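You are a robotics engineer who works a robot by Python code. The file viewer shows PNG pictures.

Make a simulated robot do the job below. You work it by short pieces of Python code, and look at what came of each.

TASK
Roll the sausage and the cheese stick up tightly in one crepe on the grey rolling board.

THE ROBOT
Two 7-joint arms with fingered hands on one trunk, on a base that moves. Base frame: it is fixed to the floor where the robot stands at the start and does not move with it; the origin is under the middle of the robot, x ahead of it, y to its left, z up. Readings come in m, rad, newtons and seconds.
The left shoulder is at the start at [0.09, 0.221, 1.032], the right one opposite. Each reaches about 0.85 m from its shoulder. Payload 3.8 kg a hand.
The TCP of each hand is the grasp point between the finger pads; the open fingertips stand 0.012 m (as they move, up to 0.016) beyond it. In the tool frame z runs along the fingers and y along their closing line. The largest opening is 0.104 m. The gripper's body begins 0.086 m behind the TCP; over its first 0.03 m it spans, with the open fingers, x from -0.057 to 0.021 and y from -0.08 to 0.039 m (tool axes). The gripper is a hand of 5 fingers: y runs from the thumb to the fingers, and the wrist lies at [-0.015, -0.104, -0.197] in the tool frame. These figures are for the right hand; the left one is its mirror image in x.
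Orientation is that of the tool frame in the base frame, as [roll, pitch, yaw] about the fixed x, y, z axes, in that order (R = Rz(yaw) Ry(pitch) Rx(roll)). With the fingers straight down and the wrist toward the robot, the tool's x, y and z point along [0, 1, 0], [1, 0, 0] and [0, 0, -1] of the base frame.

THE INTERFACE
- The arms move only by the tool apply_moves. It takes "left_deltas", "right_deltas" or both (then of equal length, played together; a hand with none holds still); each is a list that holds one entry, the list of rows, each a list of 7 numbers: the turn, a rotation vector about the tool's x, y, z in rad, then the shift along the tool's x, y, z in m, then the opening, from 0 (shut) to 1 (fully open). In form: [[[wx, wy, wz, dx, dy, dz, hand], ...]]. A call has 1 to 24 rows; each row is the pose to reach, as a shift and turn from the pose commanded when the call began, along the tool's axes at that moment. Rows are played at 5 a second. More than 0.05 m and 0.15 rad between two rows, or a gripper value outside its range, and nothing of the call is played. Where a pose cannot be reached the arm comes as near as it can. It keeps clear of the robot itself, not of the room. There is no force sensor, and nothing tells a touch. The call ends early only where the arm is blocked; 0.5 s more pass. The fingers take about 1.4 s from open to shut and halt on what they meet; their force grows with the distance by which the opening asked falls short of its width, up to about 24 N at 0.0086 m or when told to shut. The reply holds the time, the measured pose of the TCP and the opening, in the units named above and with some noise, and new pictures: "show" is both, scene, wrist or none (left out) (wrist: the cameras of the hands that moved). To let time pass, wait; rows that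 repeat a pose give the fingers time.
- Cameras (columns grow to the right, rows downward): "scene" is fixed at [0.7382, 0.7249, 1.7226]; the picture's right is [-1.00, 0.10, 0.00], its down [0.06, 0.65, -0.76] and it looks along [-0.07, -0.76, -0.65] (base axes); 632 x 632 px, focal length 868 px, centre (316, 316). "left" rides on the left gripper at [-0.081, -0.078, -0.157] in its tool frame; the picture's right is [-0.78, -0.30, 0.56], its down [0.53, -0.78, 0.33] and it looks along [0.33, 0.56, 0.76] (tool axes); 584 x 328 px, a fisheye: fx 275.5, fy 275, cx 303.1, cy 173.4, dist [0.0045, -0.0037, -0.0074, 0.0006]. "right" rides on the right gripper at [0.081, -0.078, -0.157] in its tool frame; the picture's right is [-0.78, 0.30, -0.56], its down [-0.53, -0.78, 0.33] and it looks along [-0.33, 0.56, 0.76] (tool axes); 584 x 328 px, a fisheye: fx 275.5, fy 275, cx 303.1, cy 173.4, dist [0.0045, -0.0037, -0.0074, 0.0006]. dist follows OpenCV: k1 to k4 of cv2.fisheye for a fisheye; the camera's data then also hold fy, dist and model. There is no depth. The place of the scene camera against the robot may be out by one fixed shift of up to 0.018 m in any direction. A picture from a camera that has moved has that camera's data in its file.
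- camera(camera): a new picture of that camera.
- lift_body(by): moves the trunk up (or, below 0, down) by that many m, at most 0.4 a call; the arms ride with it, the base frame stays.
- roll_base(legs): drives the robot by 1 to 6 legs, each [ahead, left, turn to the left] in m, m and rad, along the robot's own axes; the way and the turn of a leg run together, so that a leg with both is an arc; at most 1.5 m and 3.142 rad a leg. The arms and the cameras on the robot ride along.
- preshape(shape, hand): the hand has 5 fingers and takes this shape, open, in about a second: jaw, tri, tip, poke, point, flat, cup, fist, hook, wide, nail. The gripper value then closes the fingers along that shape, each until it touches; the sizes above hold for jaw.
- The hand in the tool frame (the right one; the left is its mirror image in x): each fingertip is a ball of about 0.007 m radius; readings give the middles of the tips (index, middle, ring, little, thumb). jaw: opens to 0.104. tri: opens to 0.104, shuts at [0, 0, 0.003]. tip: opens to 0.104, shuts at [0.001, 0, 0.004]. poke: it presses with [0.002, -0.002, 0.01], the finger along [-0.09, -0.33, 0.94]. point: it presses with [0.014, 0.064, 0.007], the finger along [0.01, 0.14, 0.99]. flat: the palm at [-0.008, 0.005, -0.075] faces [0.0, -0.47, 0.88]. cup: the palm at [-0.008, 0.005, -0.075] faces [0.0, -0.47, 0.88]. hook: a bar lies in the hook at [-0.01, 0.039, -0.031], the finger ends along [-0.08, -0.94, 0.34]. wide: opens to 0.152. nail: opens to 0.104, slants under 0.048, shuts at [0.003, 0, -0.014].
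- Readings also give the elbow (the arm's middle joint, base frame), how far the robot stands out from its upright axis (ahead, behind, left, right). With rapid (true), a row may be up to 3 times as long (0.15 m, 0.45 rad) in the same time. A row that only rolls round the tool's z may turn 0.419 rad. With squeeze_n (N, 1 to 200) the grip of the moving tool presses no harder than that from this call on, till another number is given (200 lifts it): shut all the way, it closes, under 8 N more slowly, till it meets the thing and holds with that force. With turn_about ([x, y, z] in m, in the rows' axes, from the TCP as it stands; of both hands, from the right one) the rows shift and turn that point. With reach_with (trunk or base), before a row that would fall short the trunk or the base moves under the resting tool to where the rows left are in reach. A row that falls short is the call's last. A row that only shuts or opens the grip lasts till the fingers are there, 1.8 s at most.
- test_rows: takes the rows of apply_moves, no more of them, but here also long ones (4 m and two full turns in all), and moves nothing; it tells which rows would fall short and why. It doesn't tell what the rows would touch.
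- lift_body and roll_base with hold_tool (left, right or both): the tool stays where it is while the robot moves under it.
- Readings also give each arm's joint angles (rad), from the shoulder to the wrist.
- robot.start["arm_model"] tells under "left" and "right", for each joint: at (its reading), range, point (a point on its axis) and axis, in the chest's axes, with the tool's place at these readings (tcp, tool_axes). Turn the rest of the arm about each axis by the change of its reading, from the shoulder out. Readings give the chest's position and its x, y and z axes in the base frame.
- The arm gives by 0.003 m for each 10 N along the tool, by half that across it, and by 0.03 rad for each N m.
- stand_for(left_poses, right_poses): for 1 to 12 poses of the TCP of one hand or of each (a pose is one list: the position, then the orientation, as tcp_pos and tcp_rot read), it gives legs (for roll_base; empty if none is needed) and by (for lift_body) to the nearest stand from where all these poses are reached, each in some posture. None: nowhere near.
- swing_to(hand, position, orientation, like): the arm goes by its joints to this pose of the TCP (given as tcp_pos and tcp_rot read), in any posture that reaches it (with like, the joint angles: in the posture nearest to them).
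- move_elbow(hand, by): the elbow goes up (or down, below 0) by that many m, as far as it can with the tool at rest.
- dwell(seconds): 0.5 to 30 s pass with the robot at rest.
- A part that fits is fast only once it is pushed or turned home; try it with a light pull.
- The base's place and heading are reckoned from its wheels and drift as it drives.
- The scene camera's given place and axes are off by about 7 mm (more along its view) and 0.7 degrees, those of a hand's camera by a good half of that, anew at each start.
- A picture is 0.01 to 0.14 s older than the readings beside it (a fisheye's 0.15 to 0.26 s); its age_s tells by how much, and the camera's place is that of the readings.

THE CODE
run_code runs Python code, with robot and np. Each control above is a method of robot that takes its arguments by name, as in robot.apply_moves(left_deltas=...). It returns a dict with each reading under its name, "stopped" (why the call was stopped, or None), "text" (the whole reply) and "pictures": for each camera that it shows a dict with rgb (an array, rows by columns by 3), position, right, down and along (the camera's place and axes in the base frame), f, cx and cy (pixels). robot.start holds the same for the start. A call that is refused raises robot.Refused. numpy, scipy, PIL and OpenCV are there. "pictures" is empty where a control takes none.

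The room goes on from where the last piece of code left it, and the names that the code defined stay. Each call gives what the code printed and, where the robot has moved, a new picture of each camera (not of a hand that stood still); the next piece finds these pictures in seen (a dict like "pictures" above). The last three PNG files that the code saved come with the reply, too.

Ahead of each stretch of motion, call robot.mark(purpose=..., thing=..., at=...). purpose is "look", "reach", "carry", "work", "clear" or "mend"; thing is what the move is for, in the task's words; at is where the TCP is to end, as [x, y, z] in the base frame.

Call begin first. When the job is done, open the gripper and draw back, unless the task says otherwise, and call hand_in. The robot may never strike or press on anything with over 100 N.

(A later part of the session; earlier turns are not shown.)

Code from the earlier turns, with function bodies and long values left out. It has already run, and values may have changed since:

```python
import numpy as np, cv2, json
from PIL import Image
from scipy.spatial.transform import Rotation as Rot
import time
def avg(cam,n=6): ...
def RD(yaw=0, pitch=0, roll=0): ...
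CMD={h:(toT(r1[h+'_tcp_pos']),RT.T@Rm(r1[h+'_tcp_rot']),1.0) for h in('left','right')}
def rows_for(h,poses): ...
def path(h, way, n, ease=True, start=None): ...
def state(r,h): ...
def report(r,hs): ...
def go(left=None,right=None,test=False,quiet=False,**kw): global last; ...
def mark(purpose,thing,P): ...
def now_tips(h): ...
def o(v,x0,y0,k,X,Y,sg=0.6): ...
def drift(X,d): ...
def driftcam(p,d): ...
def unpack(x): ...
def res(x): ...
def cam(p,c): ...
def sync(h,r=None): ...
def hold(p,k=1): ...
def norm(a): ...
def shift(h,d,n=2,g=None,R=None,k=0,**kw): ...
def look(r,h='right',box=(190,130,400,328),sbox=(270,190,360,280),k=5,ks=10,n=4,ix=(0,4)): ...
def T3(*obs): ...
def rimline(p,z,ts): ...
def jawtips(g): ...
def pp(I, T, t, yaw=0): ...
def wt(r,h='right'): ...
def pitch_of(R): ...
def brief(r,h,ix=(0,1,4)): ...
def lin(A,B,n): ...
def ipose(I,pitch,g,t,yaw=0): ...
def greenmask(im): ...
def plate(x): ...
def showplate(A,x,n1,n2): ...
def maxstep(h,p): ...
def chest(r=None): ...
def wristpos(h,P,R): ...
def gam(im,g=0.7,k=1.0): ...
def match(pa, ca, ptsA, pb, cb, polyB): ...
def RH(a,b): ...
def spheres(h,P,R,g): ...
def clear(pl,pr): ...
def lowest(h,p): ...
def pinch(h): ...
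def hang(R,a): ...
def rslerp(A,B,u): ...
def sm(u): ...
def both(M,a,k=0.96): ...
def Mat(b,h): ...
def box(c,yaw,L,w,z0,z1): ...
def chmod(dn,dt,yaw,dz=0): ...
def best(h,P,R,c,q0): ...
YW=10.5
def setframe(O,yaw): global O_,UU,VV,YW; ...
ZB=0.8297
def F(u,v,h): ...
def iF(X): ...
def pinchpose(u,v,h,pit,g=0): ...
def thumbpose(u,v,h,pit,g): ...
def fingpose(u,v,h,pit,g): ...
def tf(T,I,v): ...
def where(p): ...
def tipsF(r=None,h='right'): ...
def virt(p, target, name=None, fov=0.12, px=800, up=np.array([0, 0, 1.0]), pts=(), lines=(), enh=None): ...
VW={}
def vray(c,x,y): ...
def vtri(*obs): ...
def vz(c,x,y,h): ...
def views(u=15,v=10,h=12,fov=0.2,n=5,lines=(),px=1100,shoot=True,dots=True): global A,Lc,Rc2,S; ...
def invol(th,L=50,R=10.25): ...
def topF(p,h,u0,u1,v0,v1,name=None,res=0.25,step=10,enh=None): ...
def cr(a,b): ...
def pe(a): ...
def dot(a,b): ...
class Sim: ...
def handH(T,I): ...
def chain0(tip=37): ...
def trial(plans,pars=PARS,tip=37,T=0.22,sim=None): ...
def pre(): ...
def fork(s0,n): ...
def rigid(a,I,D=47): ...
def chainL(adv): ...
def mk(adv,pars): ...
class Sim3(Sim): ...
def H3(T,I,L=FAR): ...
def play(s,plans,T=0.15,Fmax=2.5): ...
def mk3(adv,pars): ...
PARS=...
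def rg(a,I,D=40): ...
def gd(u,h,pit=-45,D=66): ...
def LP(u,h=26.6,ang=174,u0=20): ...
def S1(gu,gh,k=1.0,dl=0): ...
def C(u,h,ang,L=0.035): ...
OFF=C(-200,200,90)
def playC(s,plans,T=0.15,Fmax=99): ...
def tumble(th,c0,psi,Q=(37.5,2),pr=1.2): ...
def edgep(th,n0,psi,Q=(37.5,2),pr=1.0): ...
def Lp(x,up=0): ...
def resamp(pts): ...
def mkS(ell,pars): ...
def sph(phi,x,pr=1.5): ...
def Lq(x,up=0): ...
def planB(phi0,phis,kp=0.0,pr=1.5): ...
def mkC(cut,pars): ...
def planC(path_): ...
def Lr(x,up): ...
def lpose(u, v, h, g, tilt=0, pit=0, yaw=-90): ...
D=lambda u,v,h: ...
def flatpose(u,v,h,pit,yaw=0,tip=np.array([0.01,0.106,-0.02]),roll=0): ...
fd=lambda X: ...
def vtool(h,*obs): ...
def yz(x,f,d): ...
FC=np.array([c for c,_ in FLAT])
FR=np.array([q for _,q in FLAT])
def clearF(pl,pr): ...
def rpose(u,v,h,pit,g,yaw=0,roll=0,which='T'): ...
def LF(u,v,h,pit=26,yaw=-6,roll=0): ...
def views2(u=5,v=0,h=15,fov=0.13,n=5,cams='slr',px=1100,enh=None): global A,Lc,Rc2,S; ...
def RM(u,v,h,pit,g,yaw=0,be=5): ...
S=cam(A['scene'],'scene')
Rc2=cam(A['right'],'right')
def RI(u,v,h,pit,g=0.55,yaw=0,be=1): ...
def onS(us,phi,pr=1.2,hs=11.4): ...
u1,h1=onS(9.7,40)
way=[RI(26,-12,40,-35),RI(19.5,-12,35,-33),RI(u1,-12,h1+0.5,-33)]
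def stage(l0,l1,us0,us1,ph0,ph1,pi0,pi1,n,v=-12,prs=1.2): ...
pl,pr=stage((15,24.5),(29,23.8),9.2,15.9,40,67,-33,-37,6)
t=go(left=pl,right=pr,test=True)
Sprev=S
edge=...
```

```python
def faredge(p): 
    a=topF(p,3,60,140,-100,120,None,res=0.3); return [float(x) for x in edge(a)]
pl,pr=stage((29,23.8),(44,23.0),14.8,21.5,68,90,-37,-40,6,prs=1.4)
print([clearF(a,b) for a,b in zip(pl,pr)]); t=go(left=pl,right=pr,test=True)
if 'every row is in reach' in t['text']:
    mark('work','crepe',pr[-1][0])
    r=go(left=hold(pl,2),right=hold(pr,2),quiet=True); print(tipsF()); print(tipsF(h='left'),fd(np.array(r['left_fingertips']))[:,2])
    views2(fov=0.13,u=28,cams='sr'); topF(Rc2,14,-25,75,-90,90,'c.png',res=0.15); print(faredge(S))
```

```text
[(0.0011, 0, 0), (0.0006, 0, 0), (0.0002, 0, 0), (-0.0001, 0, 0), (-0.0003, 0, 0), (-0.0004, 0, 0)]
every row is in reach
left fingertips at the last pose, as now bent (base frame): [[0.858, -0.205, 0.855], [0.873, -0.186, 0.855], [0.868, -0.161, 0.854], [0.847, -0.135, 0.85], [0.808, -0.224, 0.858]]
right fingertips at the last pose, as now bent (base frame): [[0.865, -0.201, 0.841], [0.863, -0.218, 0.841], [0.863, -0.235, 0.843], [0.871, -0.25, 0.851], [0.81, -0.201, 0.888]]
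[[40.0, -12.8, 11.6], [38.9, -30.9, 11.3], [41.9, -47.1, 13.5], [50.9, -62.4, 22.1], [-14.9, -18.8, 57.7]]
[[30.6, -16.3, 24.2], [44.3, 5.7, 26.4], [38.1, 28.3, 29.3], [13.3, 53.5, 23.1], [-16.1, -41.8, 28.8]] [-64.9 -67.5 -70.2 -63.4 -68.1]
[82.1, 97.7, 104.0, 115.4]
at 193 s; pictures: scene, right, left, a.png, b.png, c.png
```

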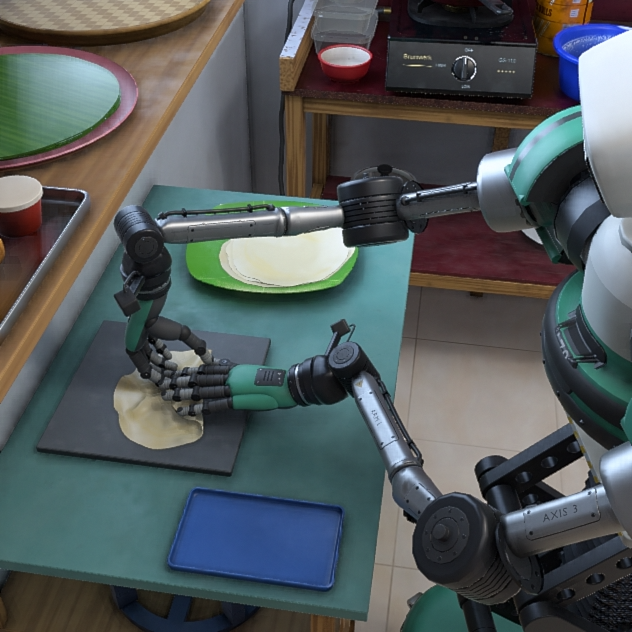

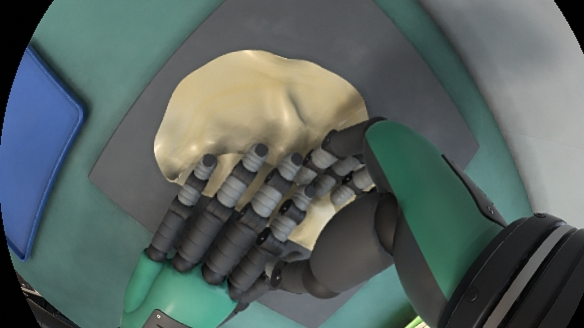

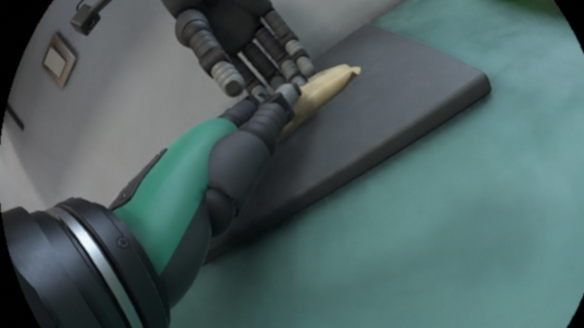

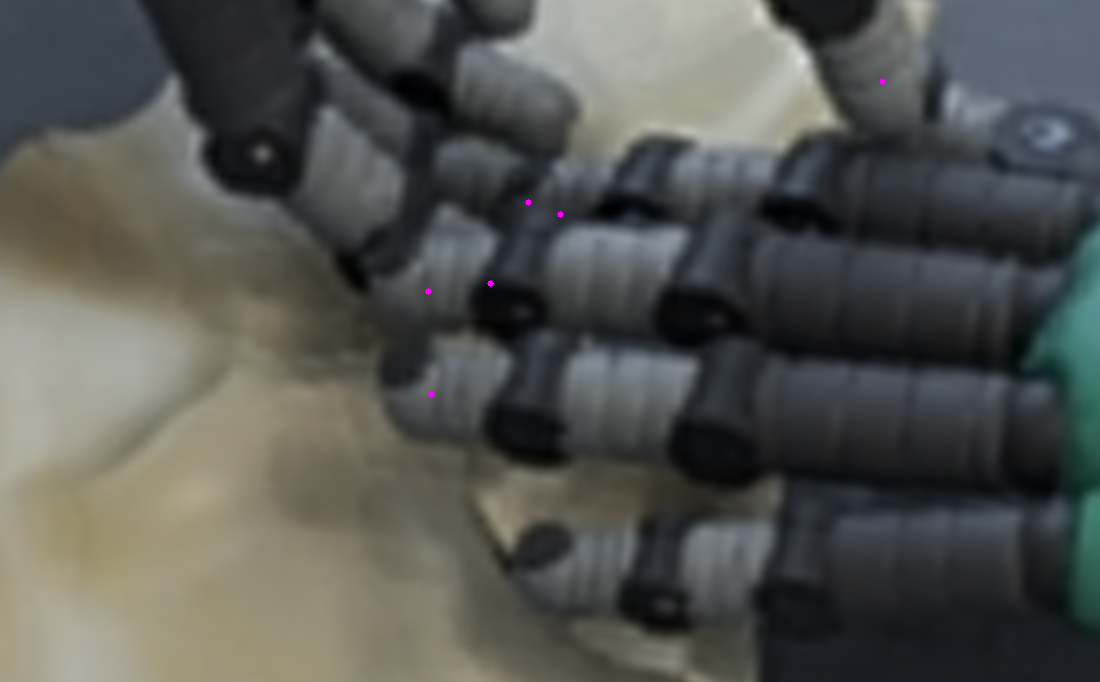

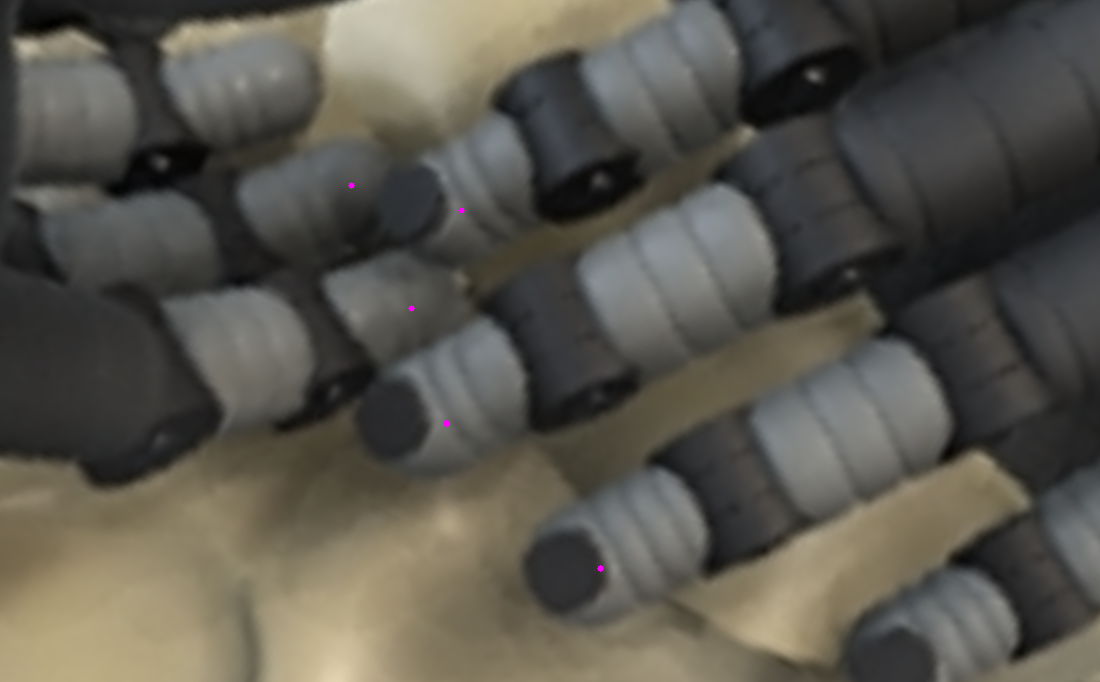

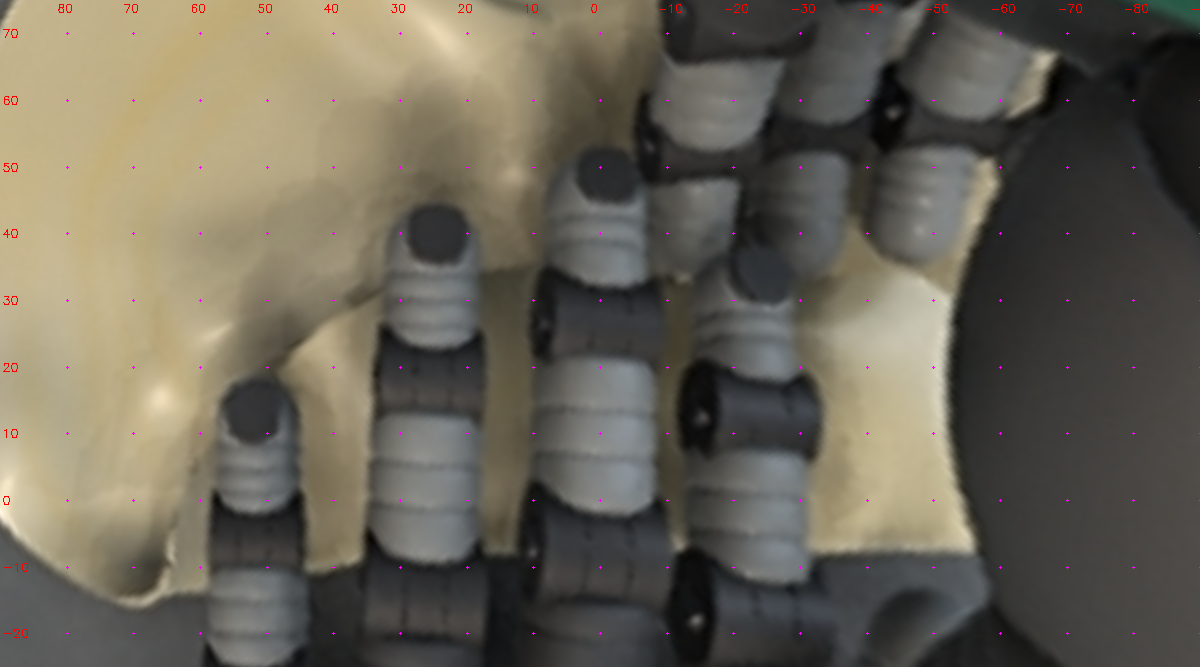

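```python
t0=time.time()
def preB():
    pl=[[OFF,C(*(sph(20,0)+[10,12]),45),C(25,28.4,174,.09)],[OFF,C(*(sph(35,0)+[3,5]),45),Lq(0)],[OFF,C(*sph(40,0,1.5),45),Lq(0)]]
    for phi,x in((55,3.3),(70,7),(90,12.5)): pl.append([OFF,C(*sph(phi,x,1.5),42),Lq(x)])
    return pl
def cont(k,dh=0,ang=0):
    u0,h0=sph(90,12.5,1.5); pl=[preB()[-1]]
    for x in(3,6,9,12,16): pl.append([OFF,C(u0+k*x+min(x,3)*0.4,h0-min(dh*x/6,dh),42+ang*x/16),Lq(12.5+x)])
    pl+=[[OFF,C(u0+k*16+25,h0+3,42+ang),Lq(12.5+23,1)],[OFF,C(u0+110,h0+30,42+ang),Lq(12.5+35,2)]]
    return pl
P3=[PARS[0],PARS[1],PARS[2]]
for ell,nm in((7,'a.png'),(13,'b.png')):
    sB=playC(mkS(ell,P3),[preB()],T=0.12); f0=sB.fr[-1]
    plans=[cont(1.0),cont(1.3),cont(1.7),cont(1.15,1.5,25)]
    s=fork(sB,len(plans)); s.Hp=None; playC(s,plans,T=0.12); s.fr=[tuple(np.concatenate([x]*len(plans)) for x in f0)]+s.fr
    s.pic(nm,k=2.0,x0=-32,x1=48,hh=38,follow=True)
print(time.time()-t0)
```

```text
26.943886756896973
at 193 s; pictures: a.png, b.png
```

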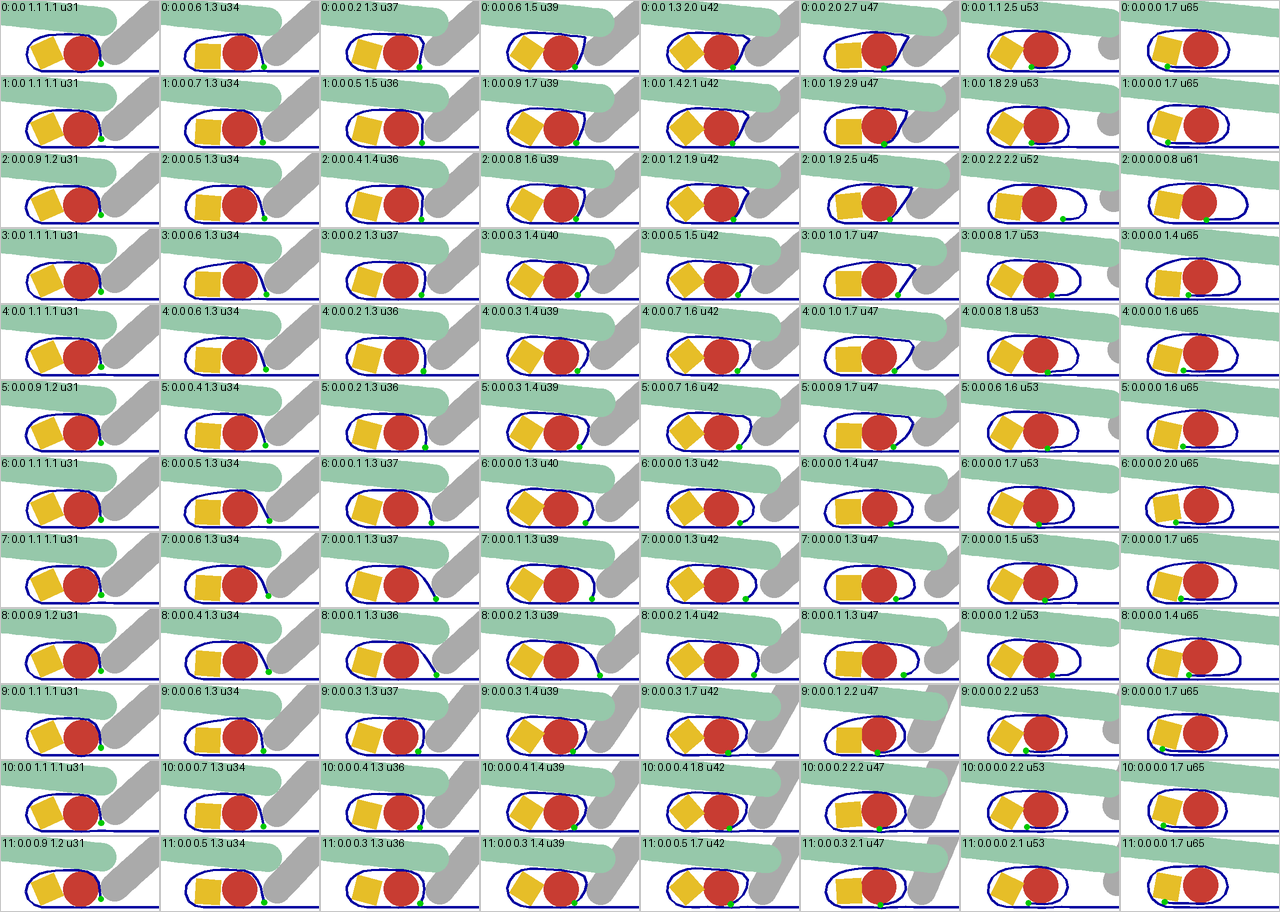

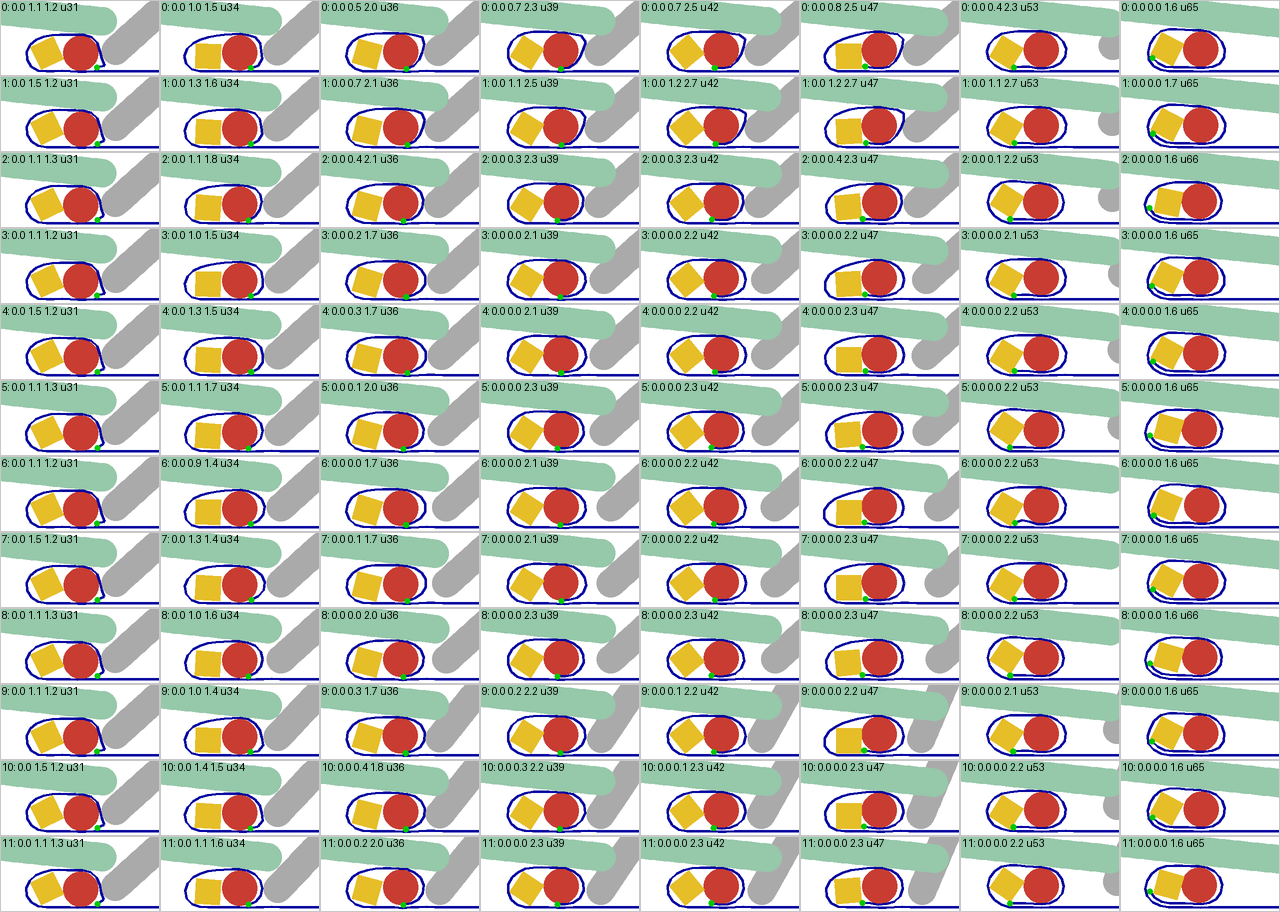

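```python
u0,h0=onS(21.5,90,1.4); print(u0,h0)
n=6; pl=[];pr=[]
for a in np.arange(1,n+1)/n:
    pl.append(LF(44+15*a,4.5,23.0+0.2*a,26+2*a))
    pr.append(RI(u0+10.5*a+0.8*min(1,3*a),-12+3*a,h0-0.6*a,-40-5*a))
print([clearF(a,b) for a,b in zip(pl,pr)]); t=go(left=pl,right=pr,test=True)
q=pl[-1]; C_=q[0]+FC@q[1].T; print('lowest left',np.round((C_[:,2]-FR-ZB)*1000)[36:],lowest('right',pr[-1]))
```

```text
37.85 11.400000000000002
[(-0.0003, 0, 0), (-0.0003, 0, 0), (-0.0003, 0, 0), (-0.0003, 0, 0), (-0.0003, 0, 0), (-0.0002, 0, 0)]
every row is in reach
left fingertips at the last pose, as now bent (base frame): [[0.872, -0.206, 0.853], [0.888, -0.187, 0.855], [0.885, -0.163, 0.857], [0.863, -0.136, 0.85], [0.823, -0.225, 0.856]]
right fingertips at the last pose, as now bent (base frame): [[0.877, -0.2, 0.84], [0.875, -0.216, 0.84], [0.875, -0.234, 0.843], [0.883, -0.249, 0.849], [0.826, -0.2, 0.892]]
lowest left [16. 14. 13. 12. 10.  9.  8. 20. 25. 30. 20. 25. 30. 14. 27. 36. 52.] (0.833, 0)
at 193 s; pictures: scene
```

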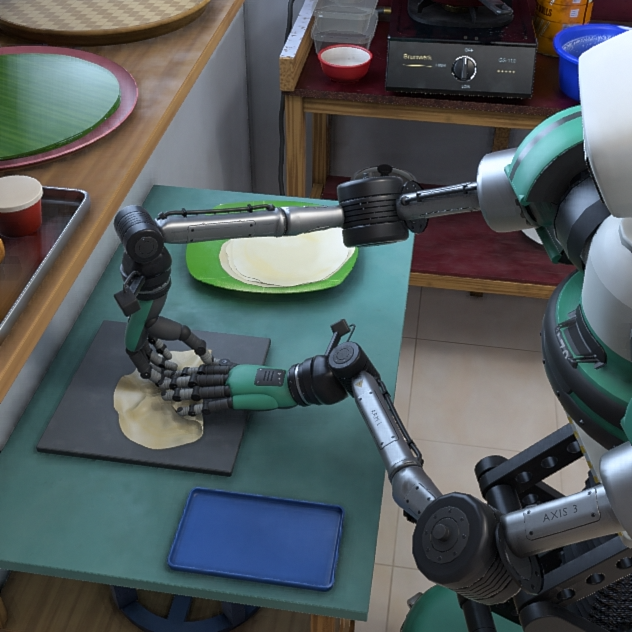

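```python
pl=[LF(44+15*a,4.5,23.0,26+1*a) for a in np.arange(1,n+1)/n]
mark('work','crepe',pl[-1][0])
r=go(left=hold(pl,2),right=hold(pr,2),quiet=True); print(tipsF()); print(tipsF(h='left'),fd(np.array(r['left_fingertips']))[:,2])
views2(fov=0.15,u=33,cams='sr'); topF(Rc2,14,-20,80,-90,90,'c.png',res=0.15); print(faredge(S))
```

```text
[[49.8, -8.6, 11.4], [48.8, -25.0, 12.0], [52.3, -41.7, 13.3], [62.1, -56.9, 21.2], [-0.7, -13.6, 62.2]]
[[47.7, -17.2, 22.9], [60.2, 4.0, 23.8], [54.0, 26.6, 26.6], [29.0, 51.4, 20.1], [-0.1, -43.5, 25.7]] [-66.3 -67.5 -70.2 -63.3 -68.1]
[84.8, 99.5, 107.0, 118.7]
at 195 s; pictures: scene, right, left, a.png, b.png, c.png
```

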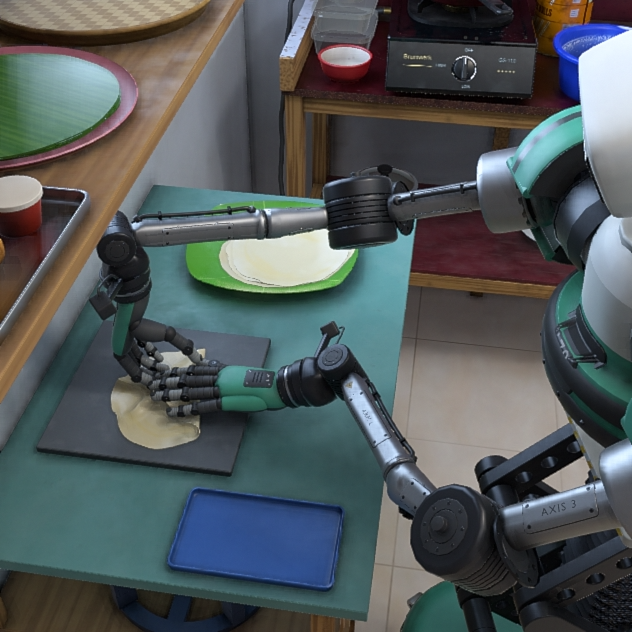

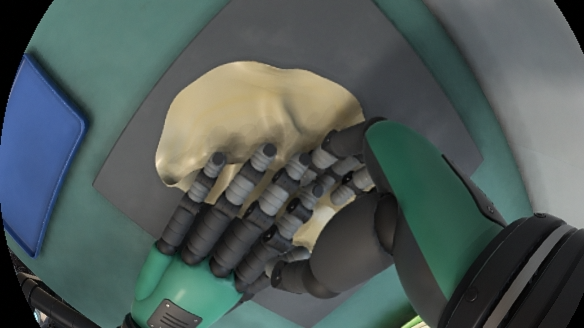

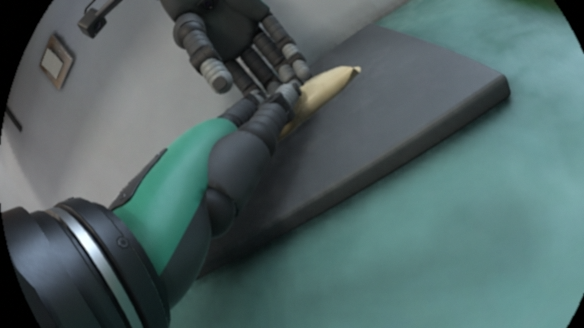

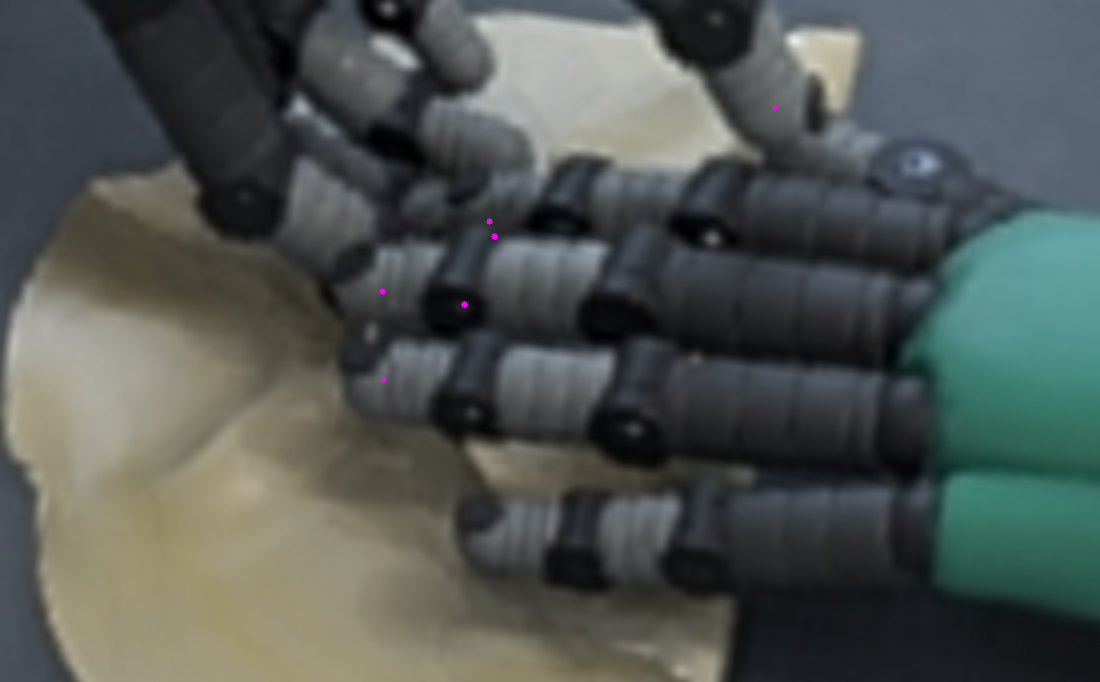

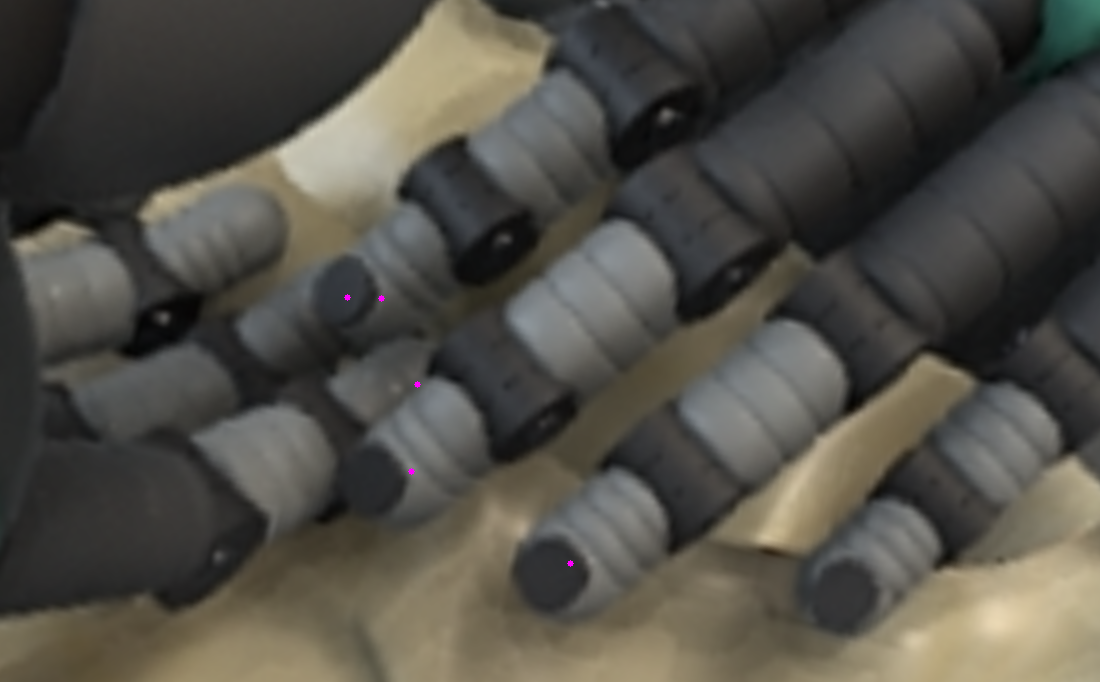

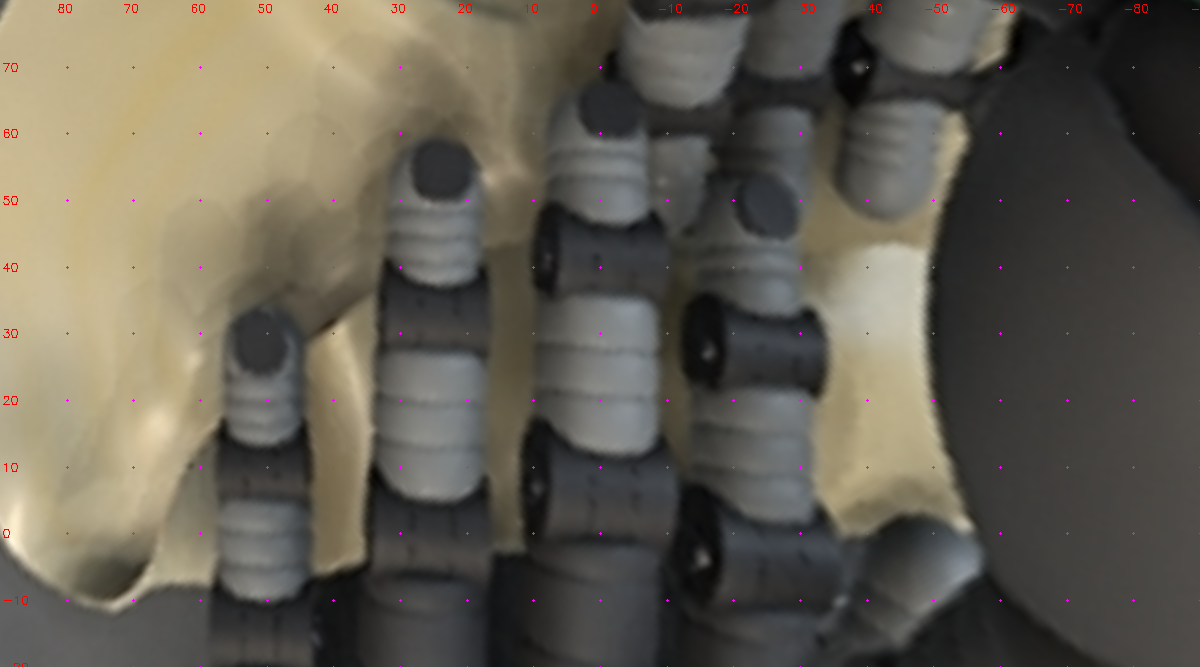

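```python
Pr=iF(CMD['right'][0]+CMD['right'][1]@np.array([0.0056,0.007+0.052*0.55,0.004])); print(Pr)
pl=[LF(59+12*a,4.5,23.0-0.8*a,27) for a in np.arange(1,6)/5]
pr=[RI(Pr[0]+11.5*a,-9,Pr[2]+1.0*a,-45+3*a) for a in np.arange(1,6)/5]
pr2=path('right',[RI(76,-9,16,-37),RI(90,-12,32,-32)],6,start=pr[-1])
pl+= [pl[-1]]*6; pr+=pr2
print([clearF(a,b) for a,b in zip(pl,pr)]); t=go(left=pl,right=pr,test=True); print(wristpos('right',*pr[-1][:2]))
if 'every row is in reach' in t['text']:
    mark('work','crepe',pl[-1][0])
    r=go(left=hold(pl,1),right=hold(pr,1),quiet=True); print(tipsF()); print(tipsF(h='left'),fd(np.array(r['left_fingertips']))[:,2])
    views2(fov=0.17,u=40,cams='sr'); topF(Rc2,10,-20,90,-100,100,'c.png',res=0.16,enh=(0,1.3)); print(faredge(S))
```

```text
[49.2 -9.  10.8]
[(-0.0005, 0, 0), (-0.0008, 0, 0), (-0.0011, 0, 0), (-0.0014, 0, 0), (-0.0017, 0, 0), (-0.0008, 0, 0), (0.0004, 9, 0), (0.0003, 9, 0), (0.0031, 9, 0), (0.0079, 9, 0), (0.0118, 9, 0)]
every row is in reach
left fingertips at the last pose, as now bent (base frame): [[0.885, -0.208, 0.854], [0.9, -0.188, 0.854], [0.897, -0.164, 0.856], [0.875, -0.138, 0.85], [0.835, -0.226, 0.856]]
right fingertips at the last pose, as now bent (base frame): [[0.917, -0.208, 0.861], [0.915, -0.223, 0.861], [0.915, -0.241, 0.864], [0.921, -0.256, 0.873], [0.856, -0.206, 0.9]]
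[ 0.93   -0.0018  1.1058]
[[90.8, -14.0, 31.5], [90.9, -30.8, 30.3], [92.8, -47.2, 33.8], [100.5, -62.4, 43.6], [30.3, -19.0, 69.7]]
[[59.0, -16.0, 24.8], [71.2, 4.9, 23.8], [65.0, 27.5, 26.6], [40.1, 52.3, 20.2], [10.8, -42.6, 25.8]] [-68.2 -67.5 -70.2 -63.3 -68.1]
[89.0, 102.8, 112.4, 127.4]
at 198 s; pictures: scene, right, left, a.png, b.png, c.png
```

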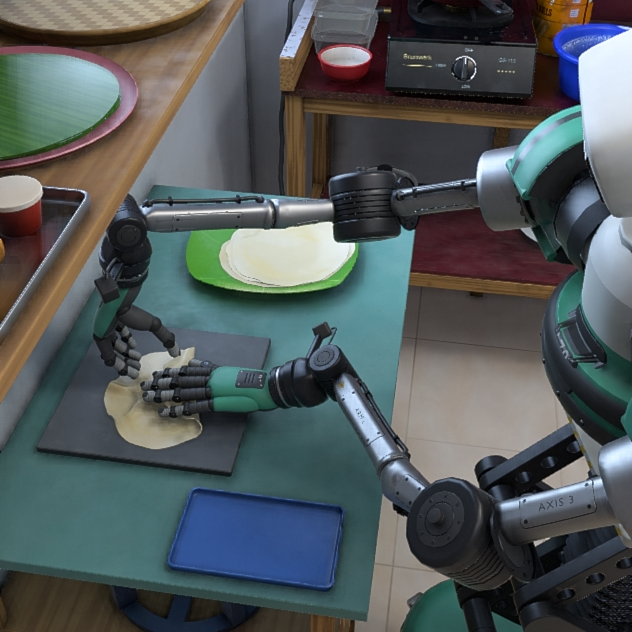

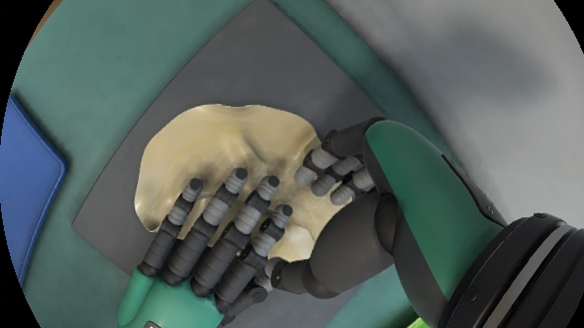

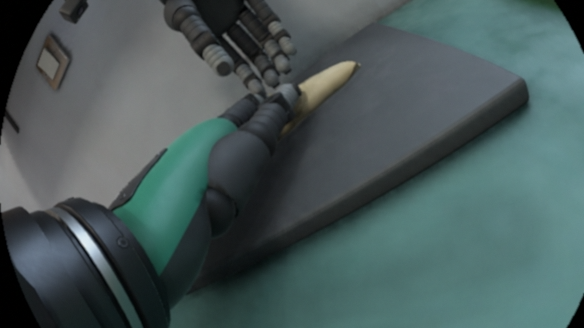

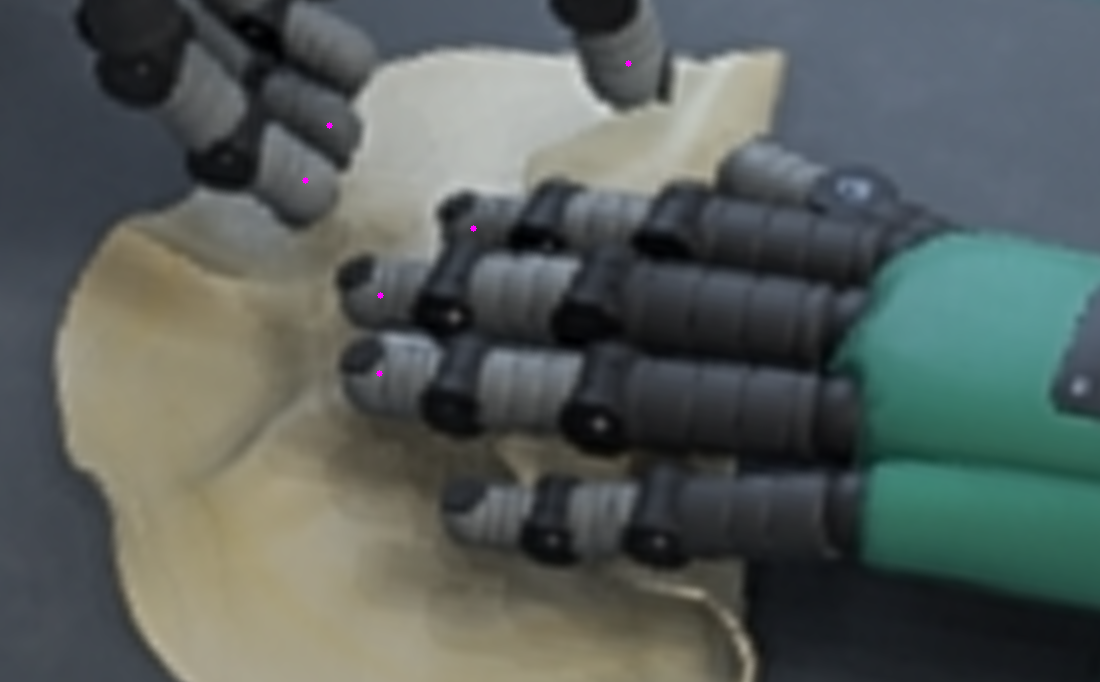

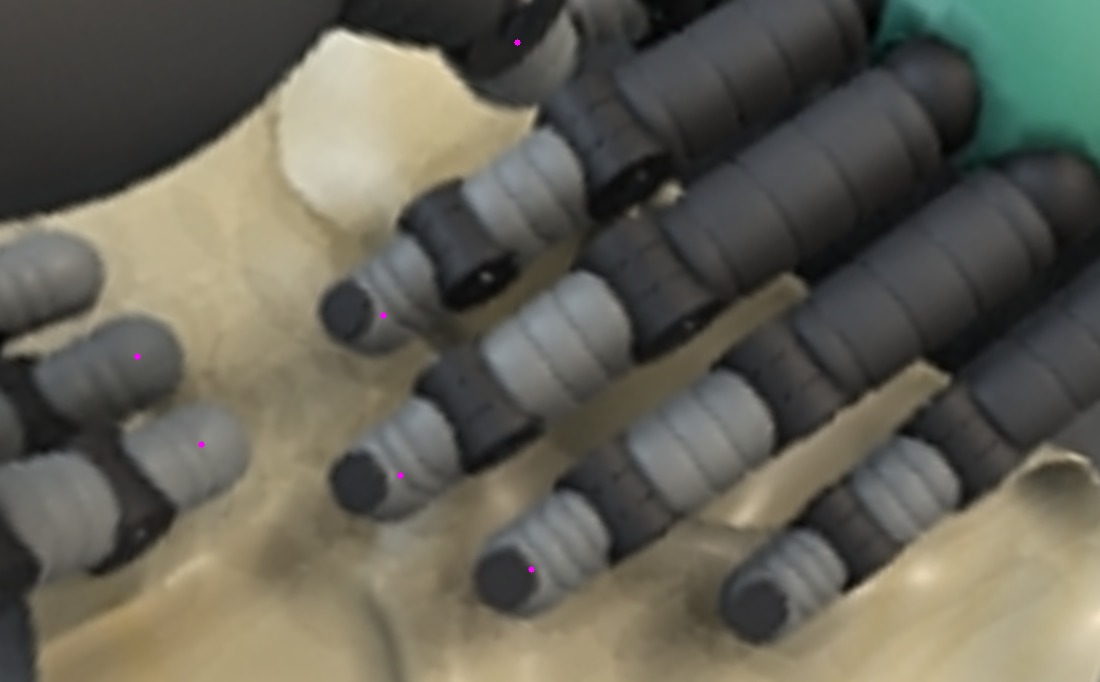

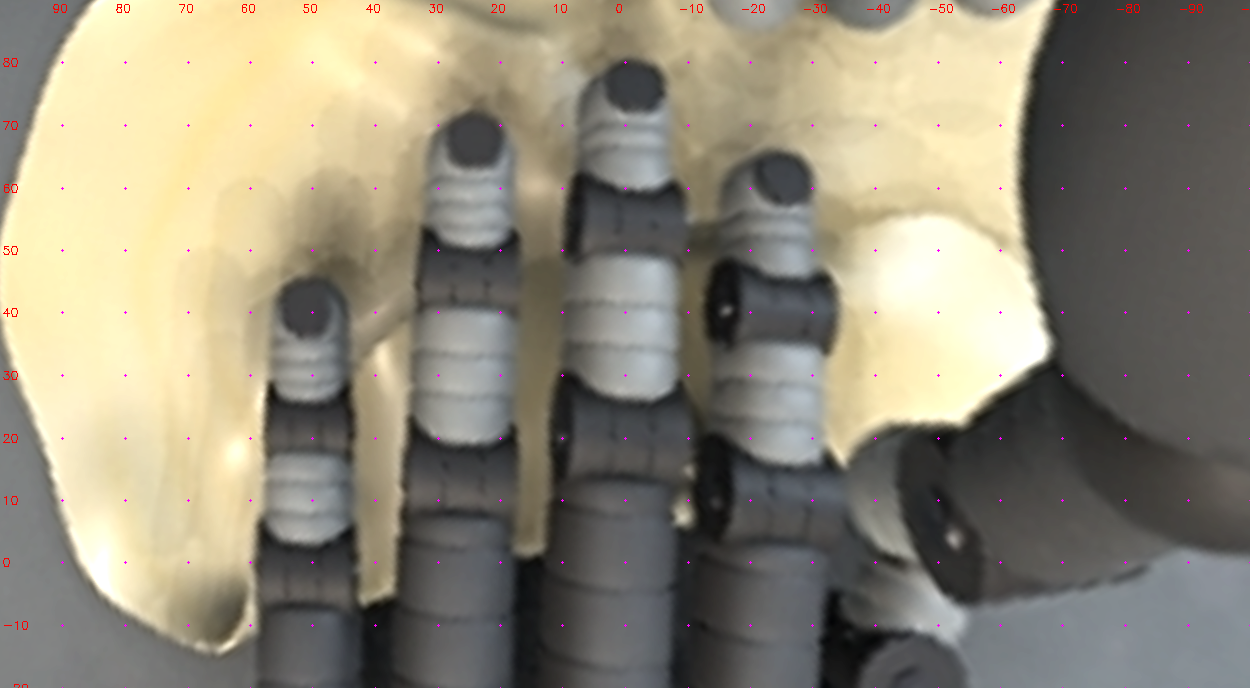

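```python
A={c:avg(c,16) for c in ('scene','right','left')}; S=cam(A['scene'],'scene');Rc2=cam(A['right'],'right');Lc=cam(A['left'],'left')
def clahe(a,cl=3.0):
    l=cv2.cvtColor(a,cv2.COLOR_RGB2LAB); l[...,0]=cv2.createCLAHE(cl,(4,4)).apply(l[...,0]); return cv2.cvtColor(l,cv2.COLOR_LAB2RGB)
Image.fromarray(clahe(topF(Rc2,6,20,95,-75,60,None,res=0.11))).save('a.png')
Image.fromarray(clahe(topF(S,6,-25,140,-120,120,None,res=0.2),2)).save('b.png')
_,VW['l']=virt(Lc,F(15,-40,12),'c.png',fov=0.14,px=1100,enh=(0,1.3))
```

```text
at 198 s; pictures: a.png, b.png, c.png
```

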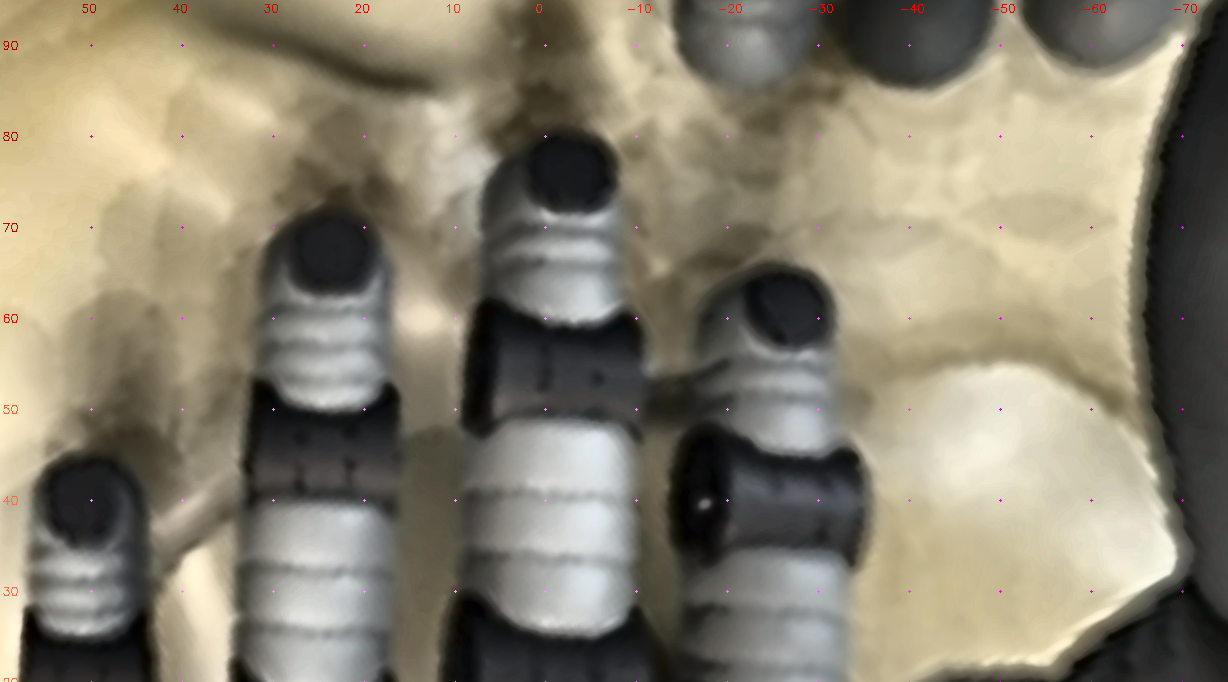

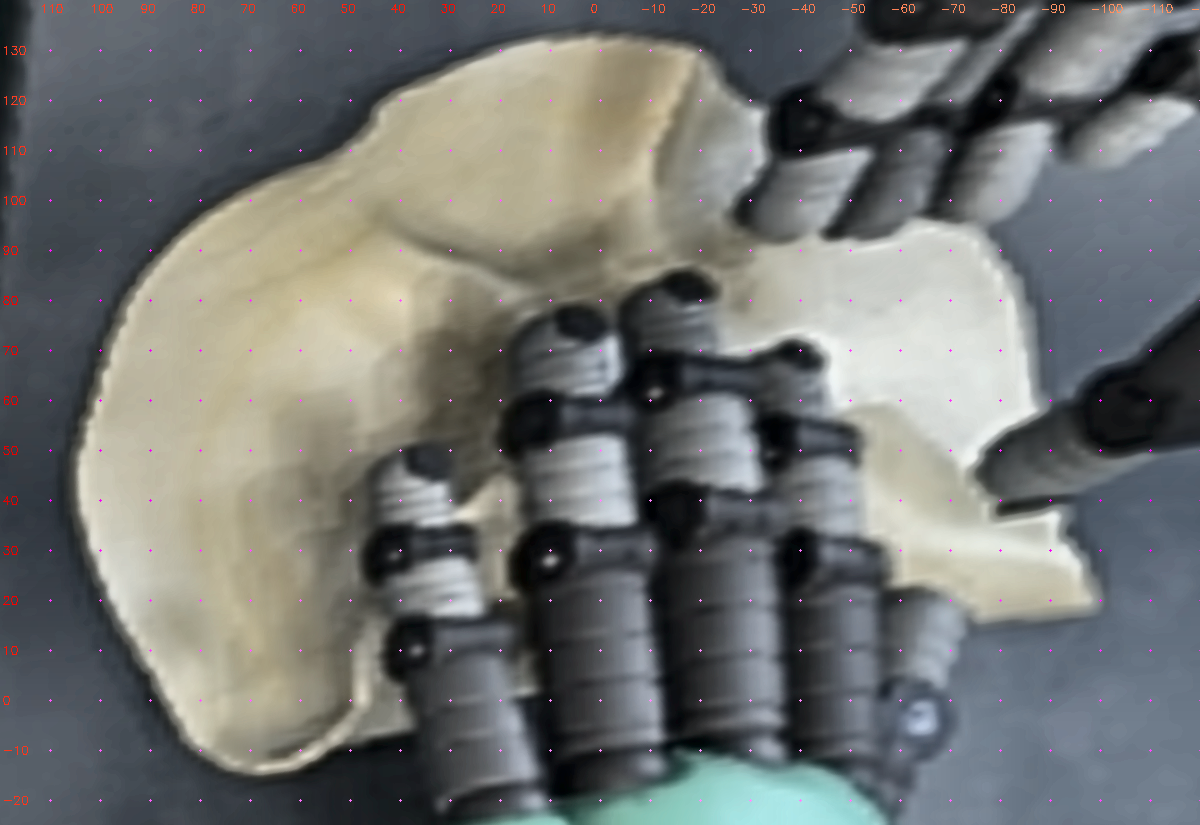

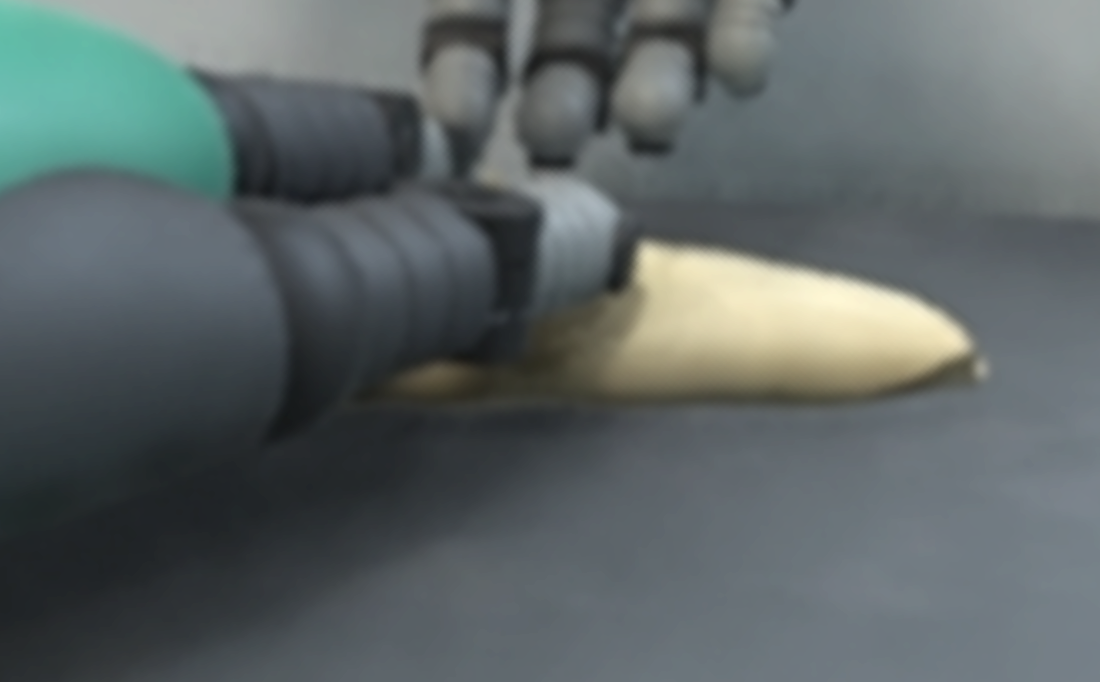

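```python
pl=path('left',[LF(70,4.5,27,26),LF(68,4.5,32,24)],4,ease=False)
mark('clear','crepe',pl[-1][0])
r=go(left=hold(pl,2),quiet=True); print(tipsF(h='left'),fd(np.array(r['left_fingertips']))[:,2])
A={c:avg(c,8) for c in ('scene','right','left')}; S=cam(A['scene'],'scene');Rc2=cam(A['right'],'right');Lc=cam(A['left'],'left')
Image.fromarray(clahe(topF(Rc2,6,-20,95,-85,95,None,res=0.15),2)).save('a.png')
Image.fromarray(clahe(topF(S,6,-25,140,-120,120,None,res=0.2),2)).save('b.png')
_,VW['l']=virt(Lc,F(15,-40,12),'c.png',fov=0.14,px=1100,enh=(0,1.3))
```

```text
[[55.8, -16.2, 34.5], [68.0, 4.7, 33.0], [61.8, 27.3, 36.3], [36.6, 52.1, 31.3], [7.8, -42.9, 37.7]] [-68.2 -67.5 -70.2 -63.3 -68.1]
at 199 s; pictures: scene, left, a.png, b.png, c.png
```

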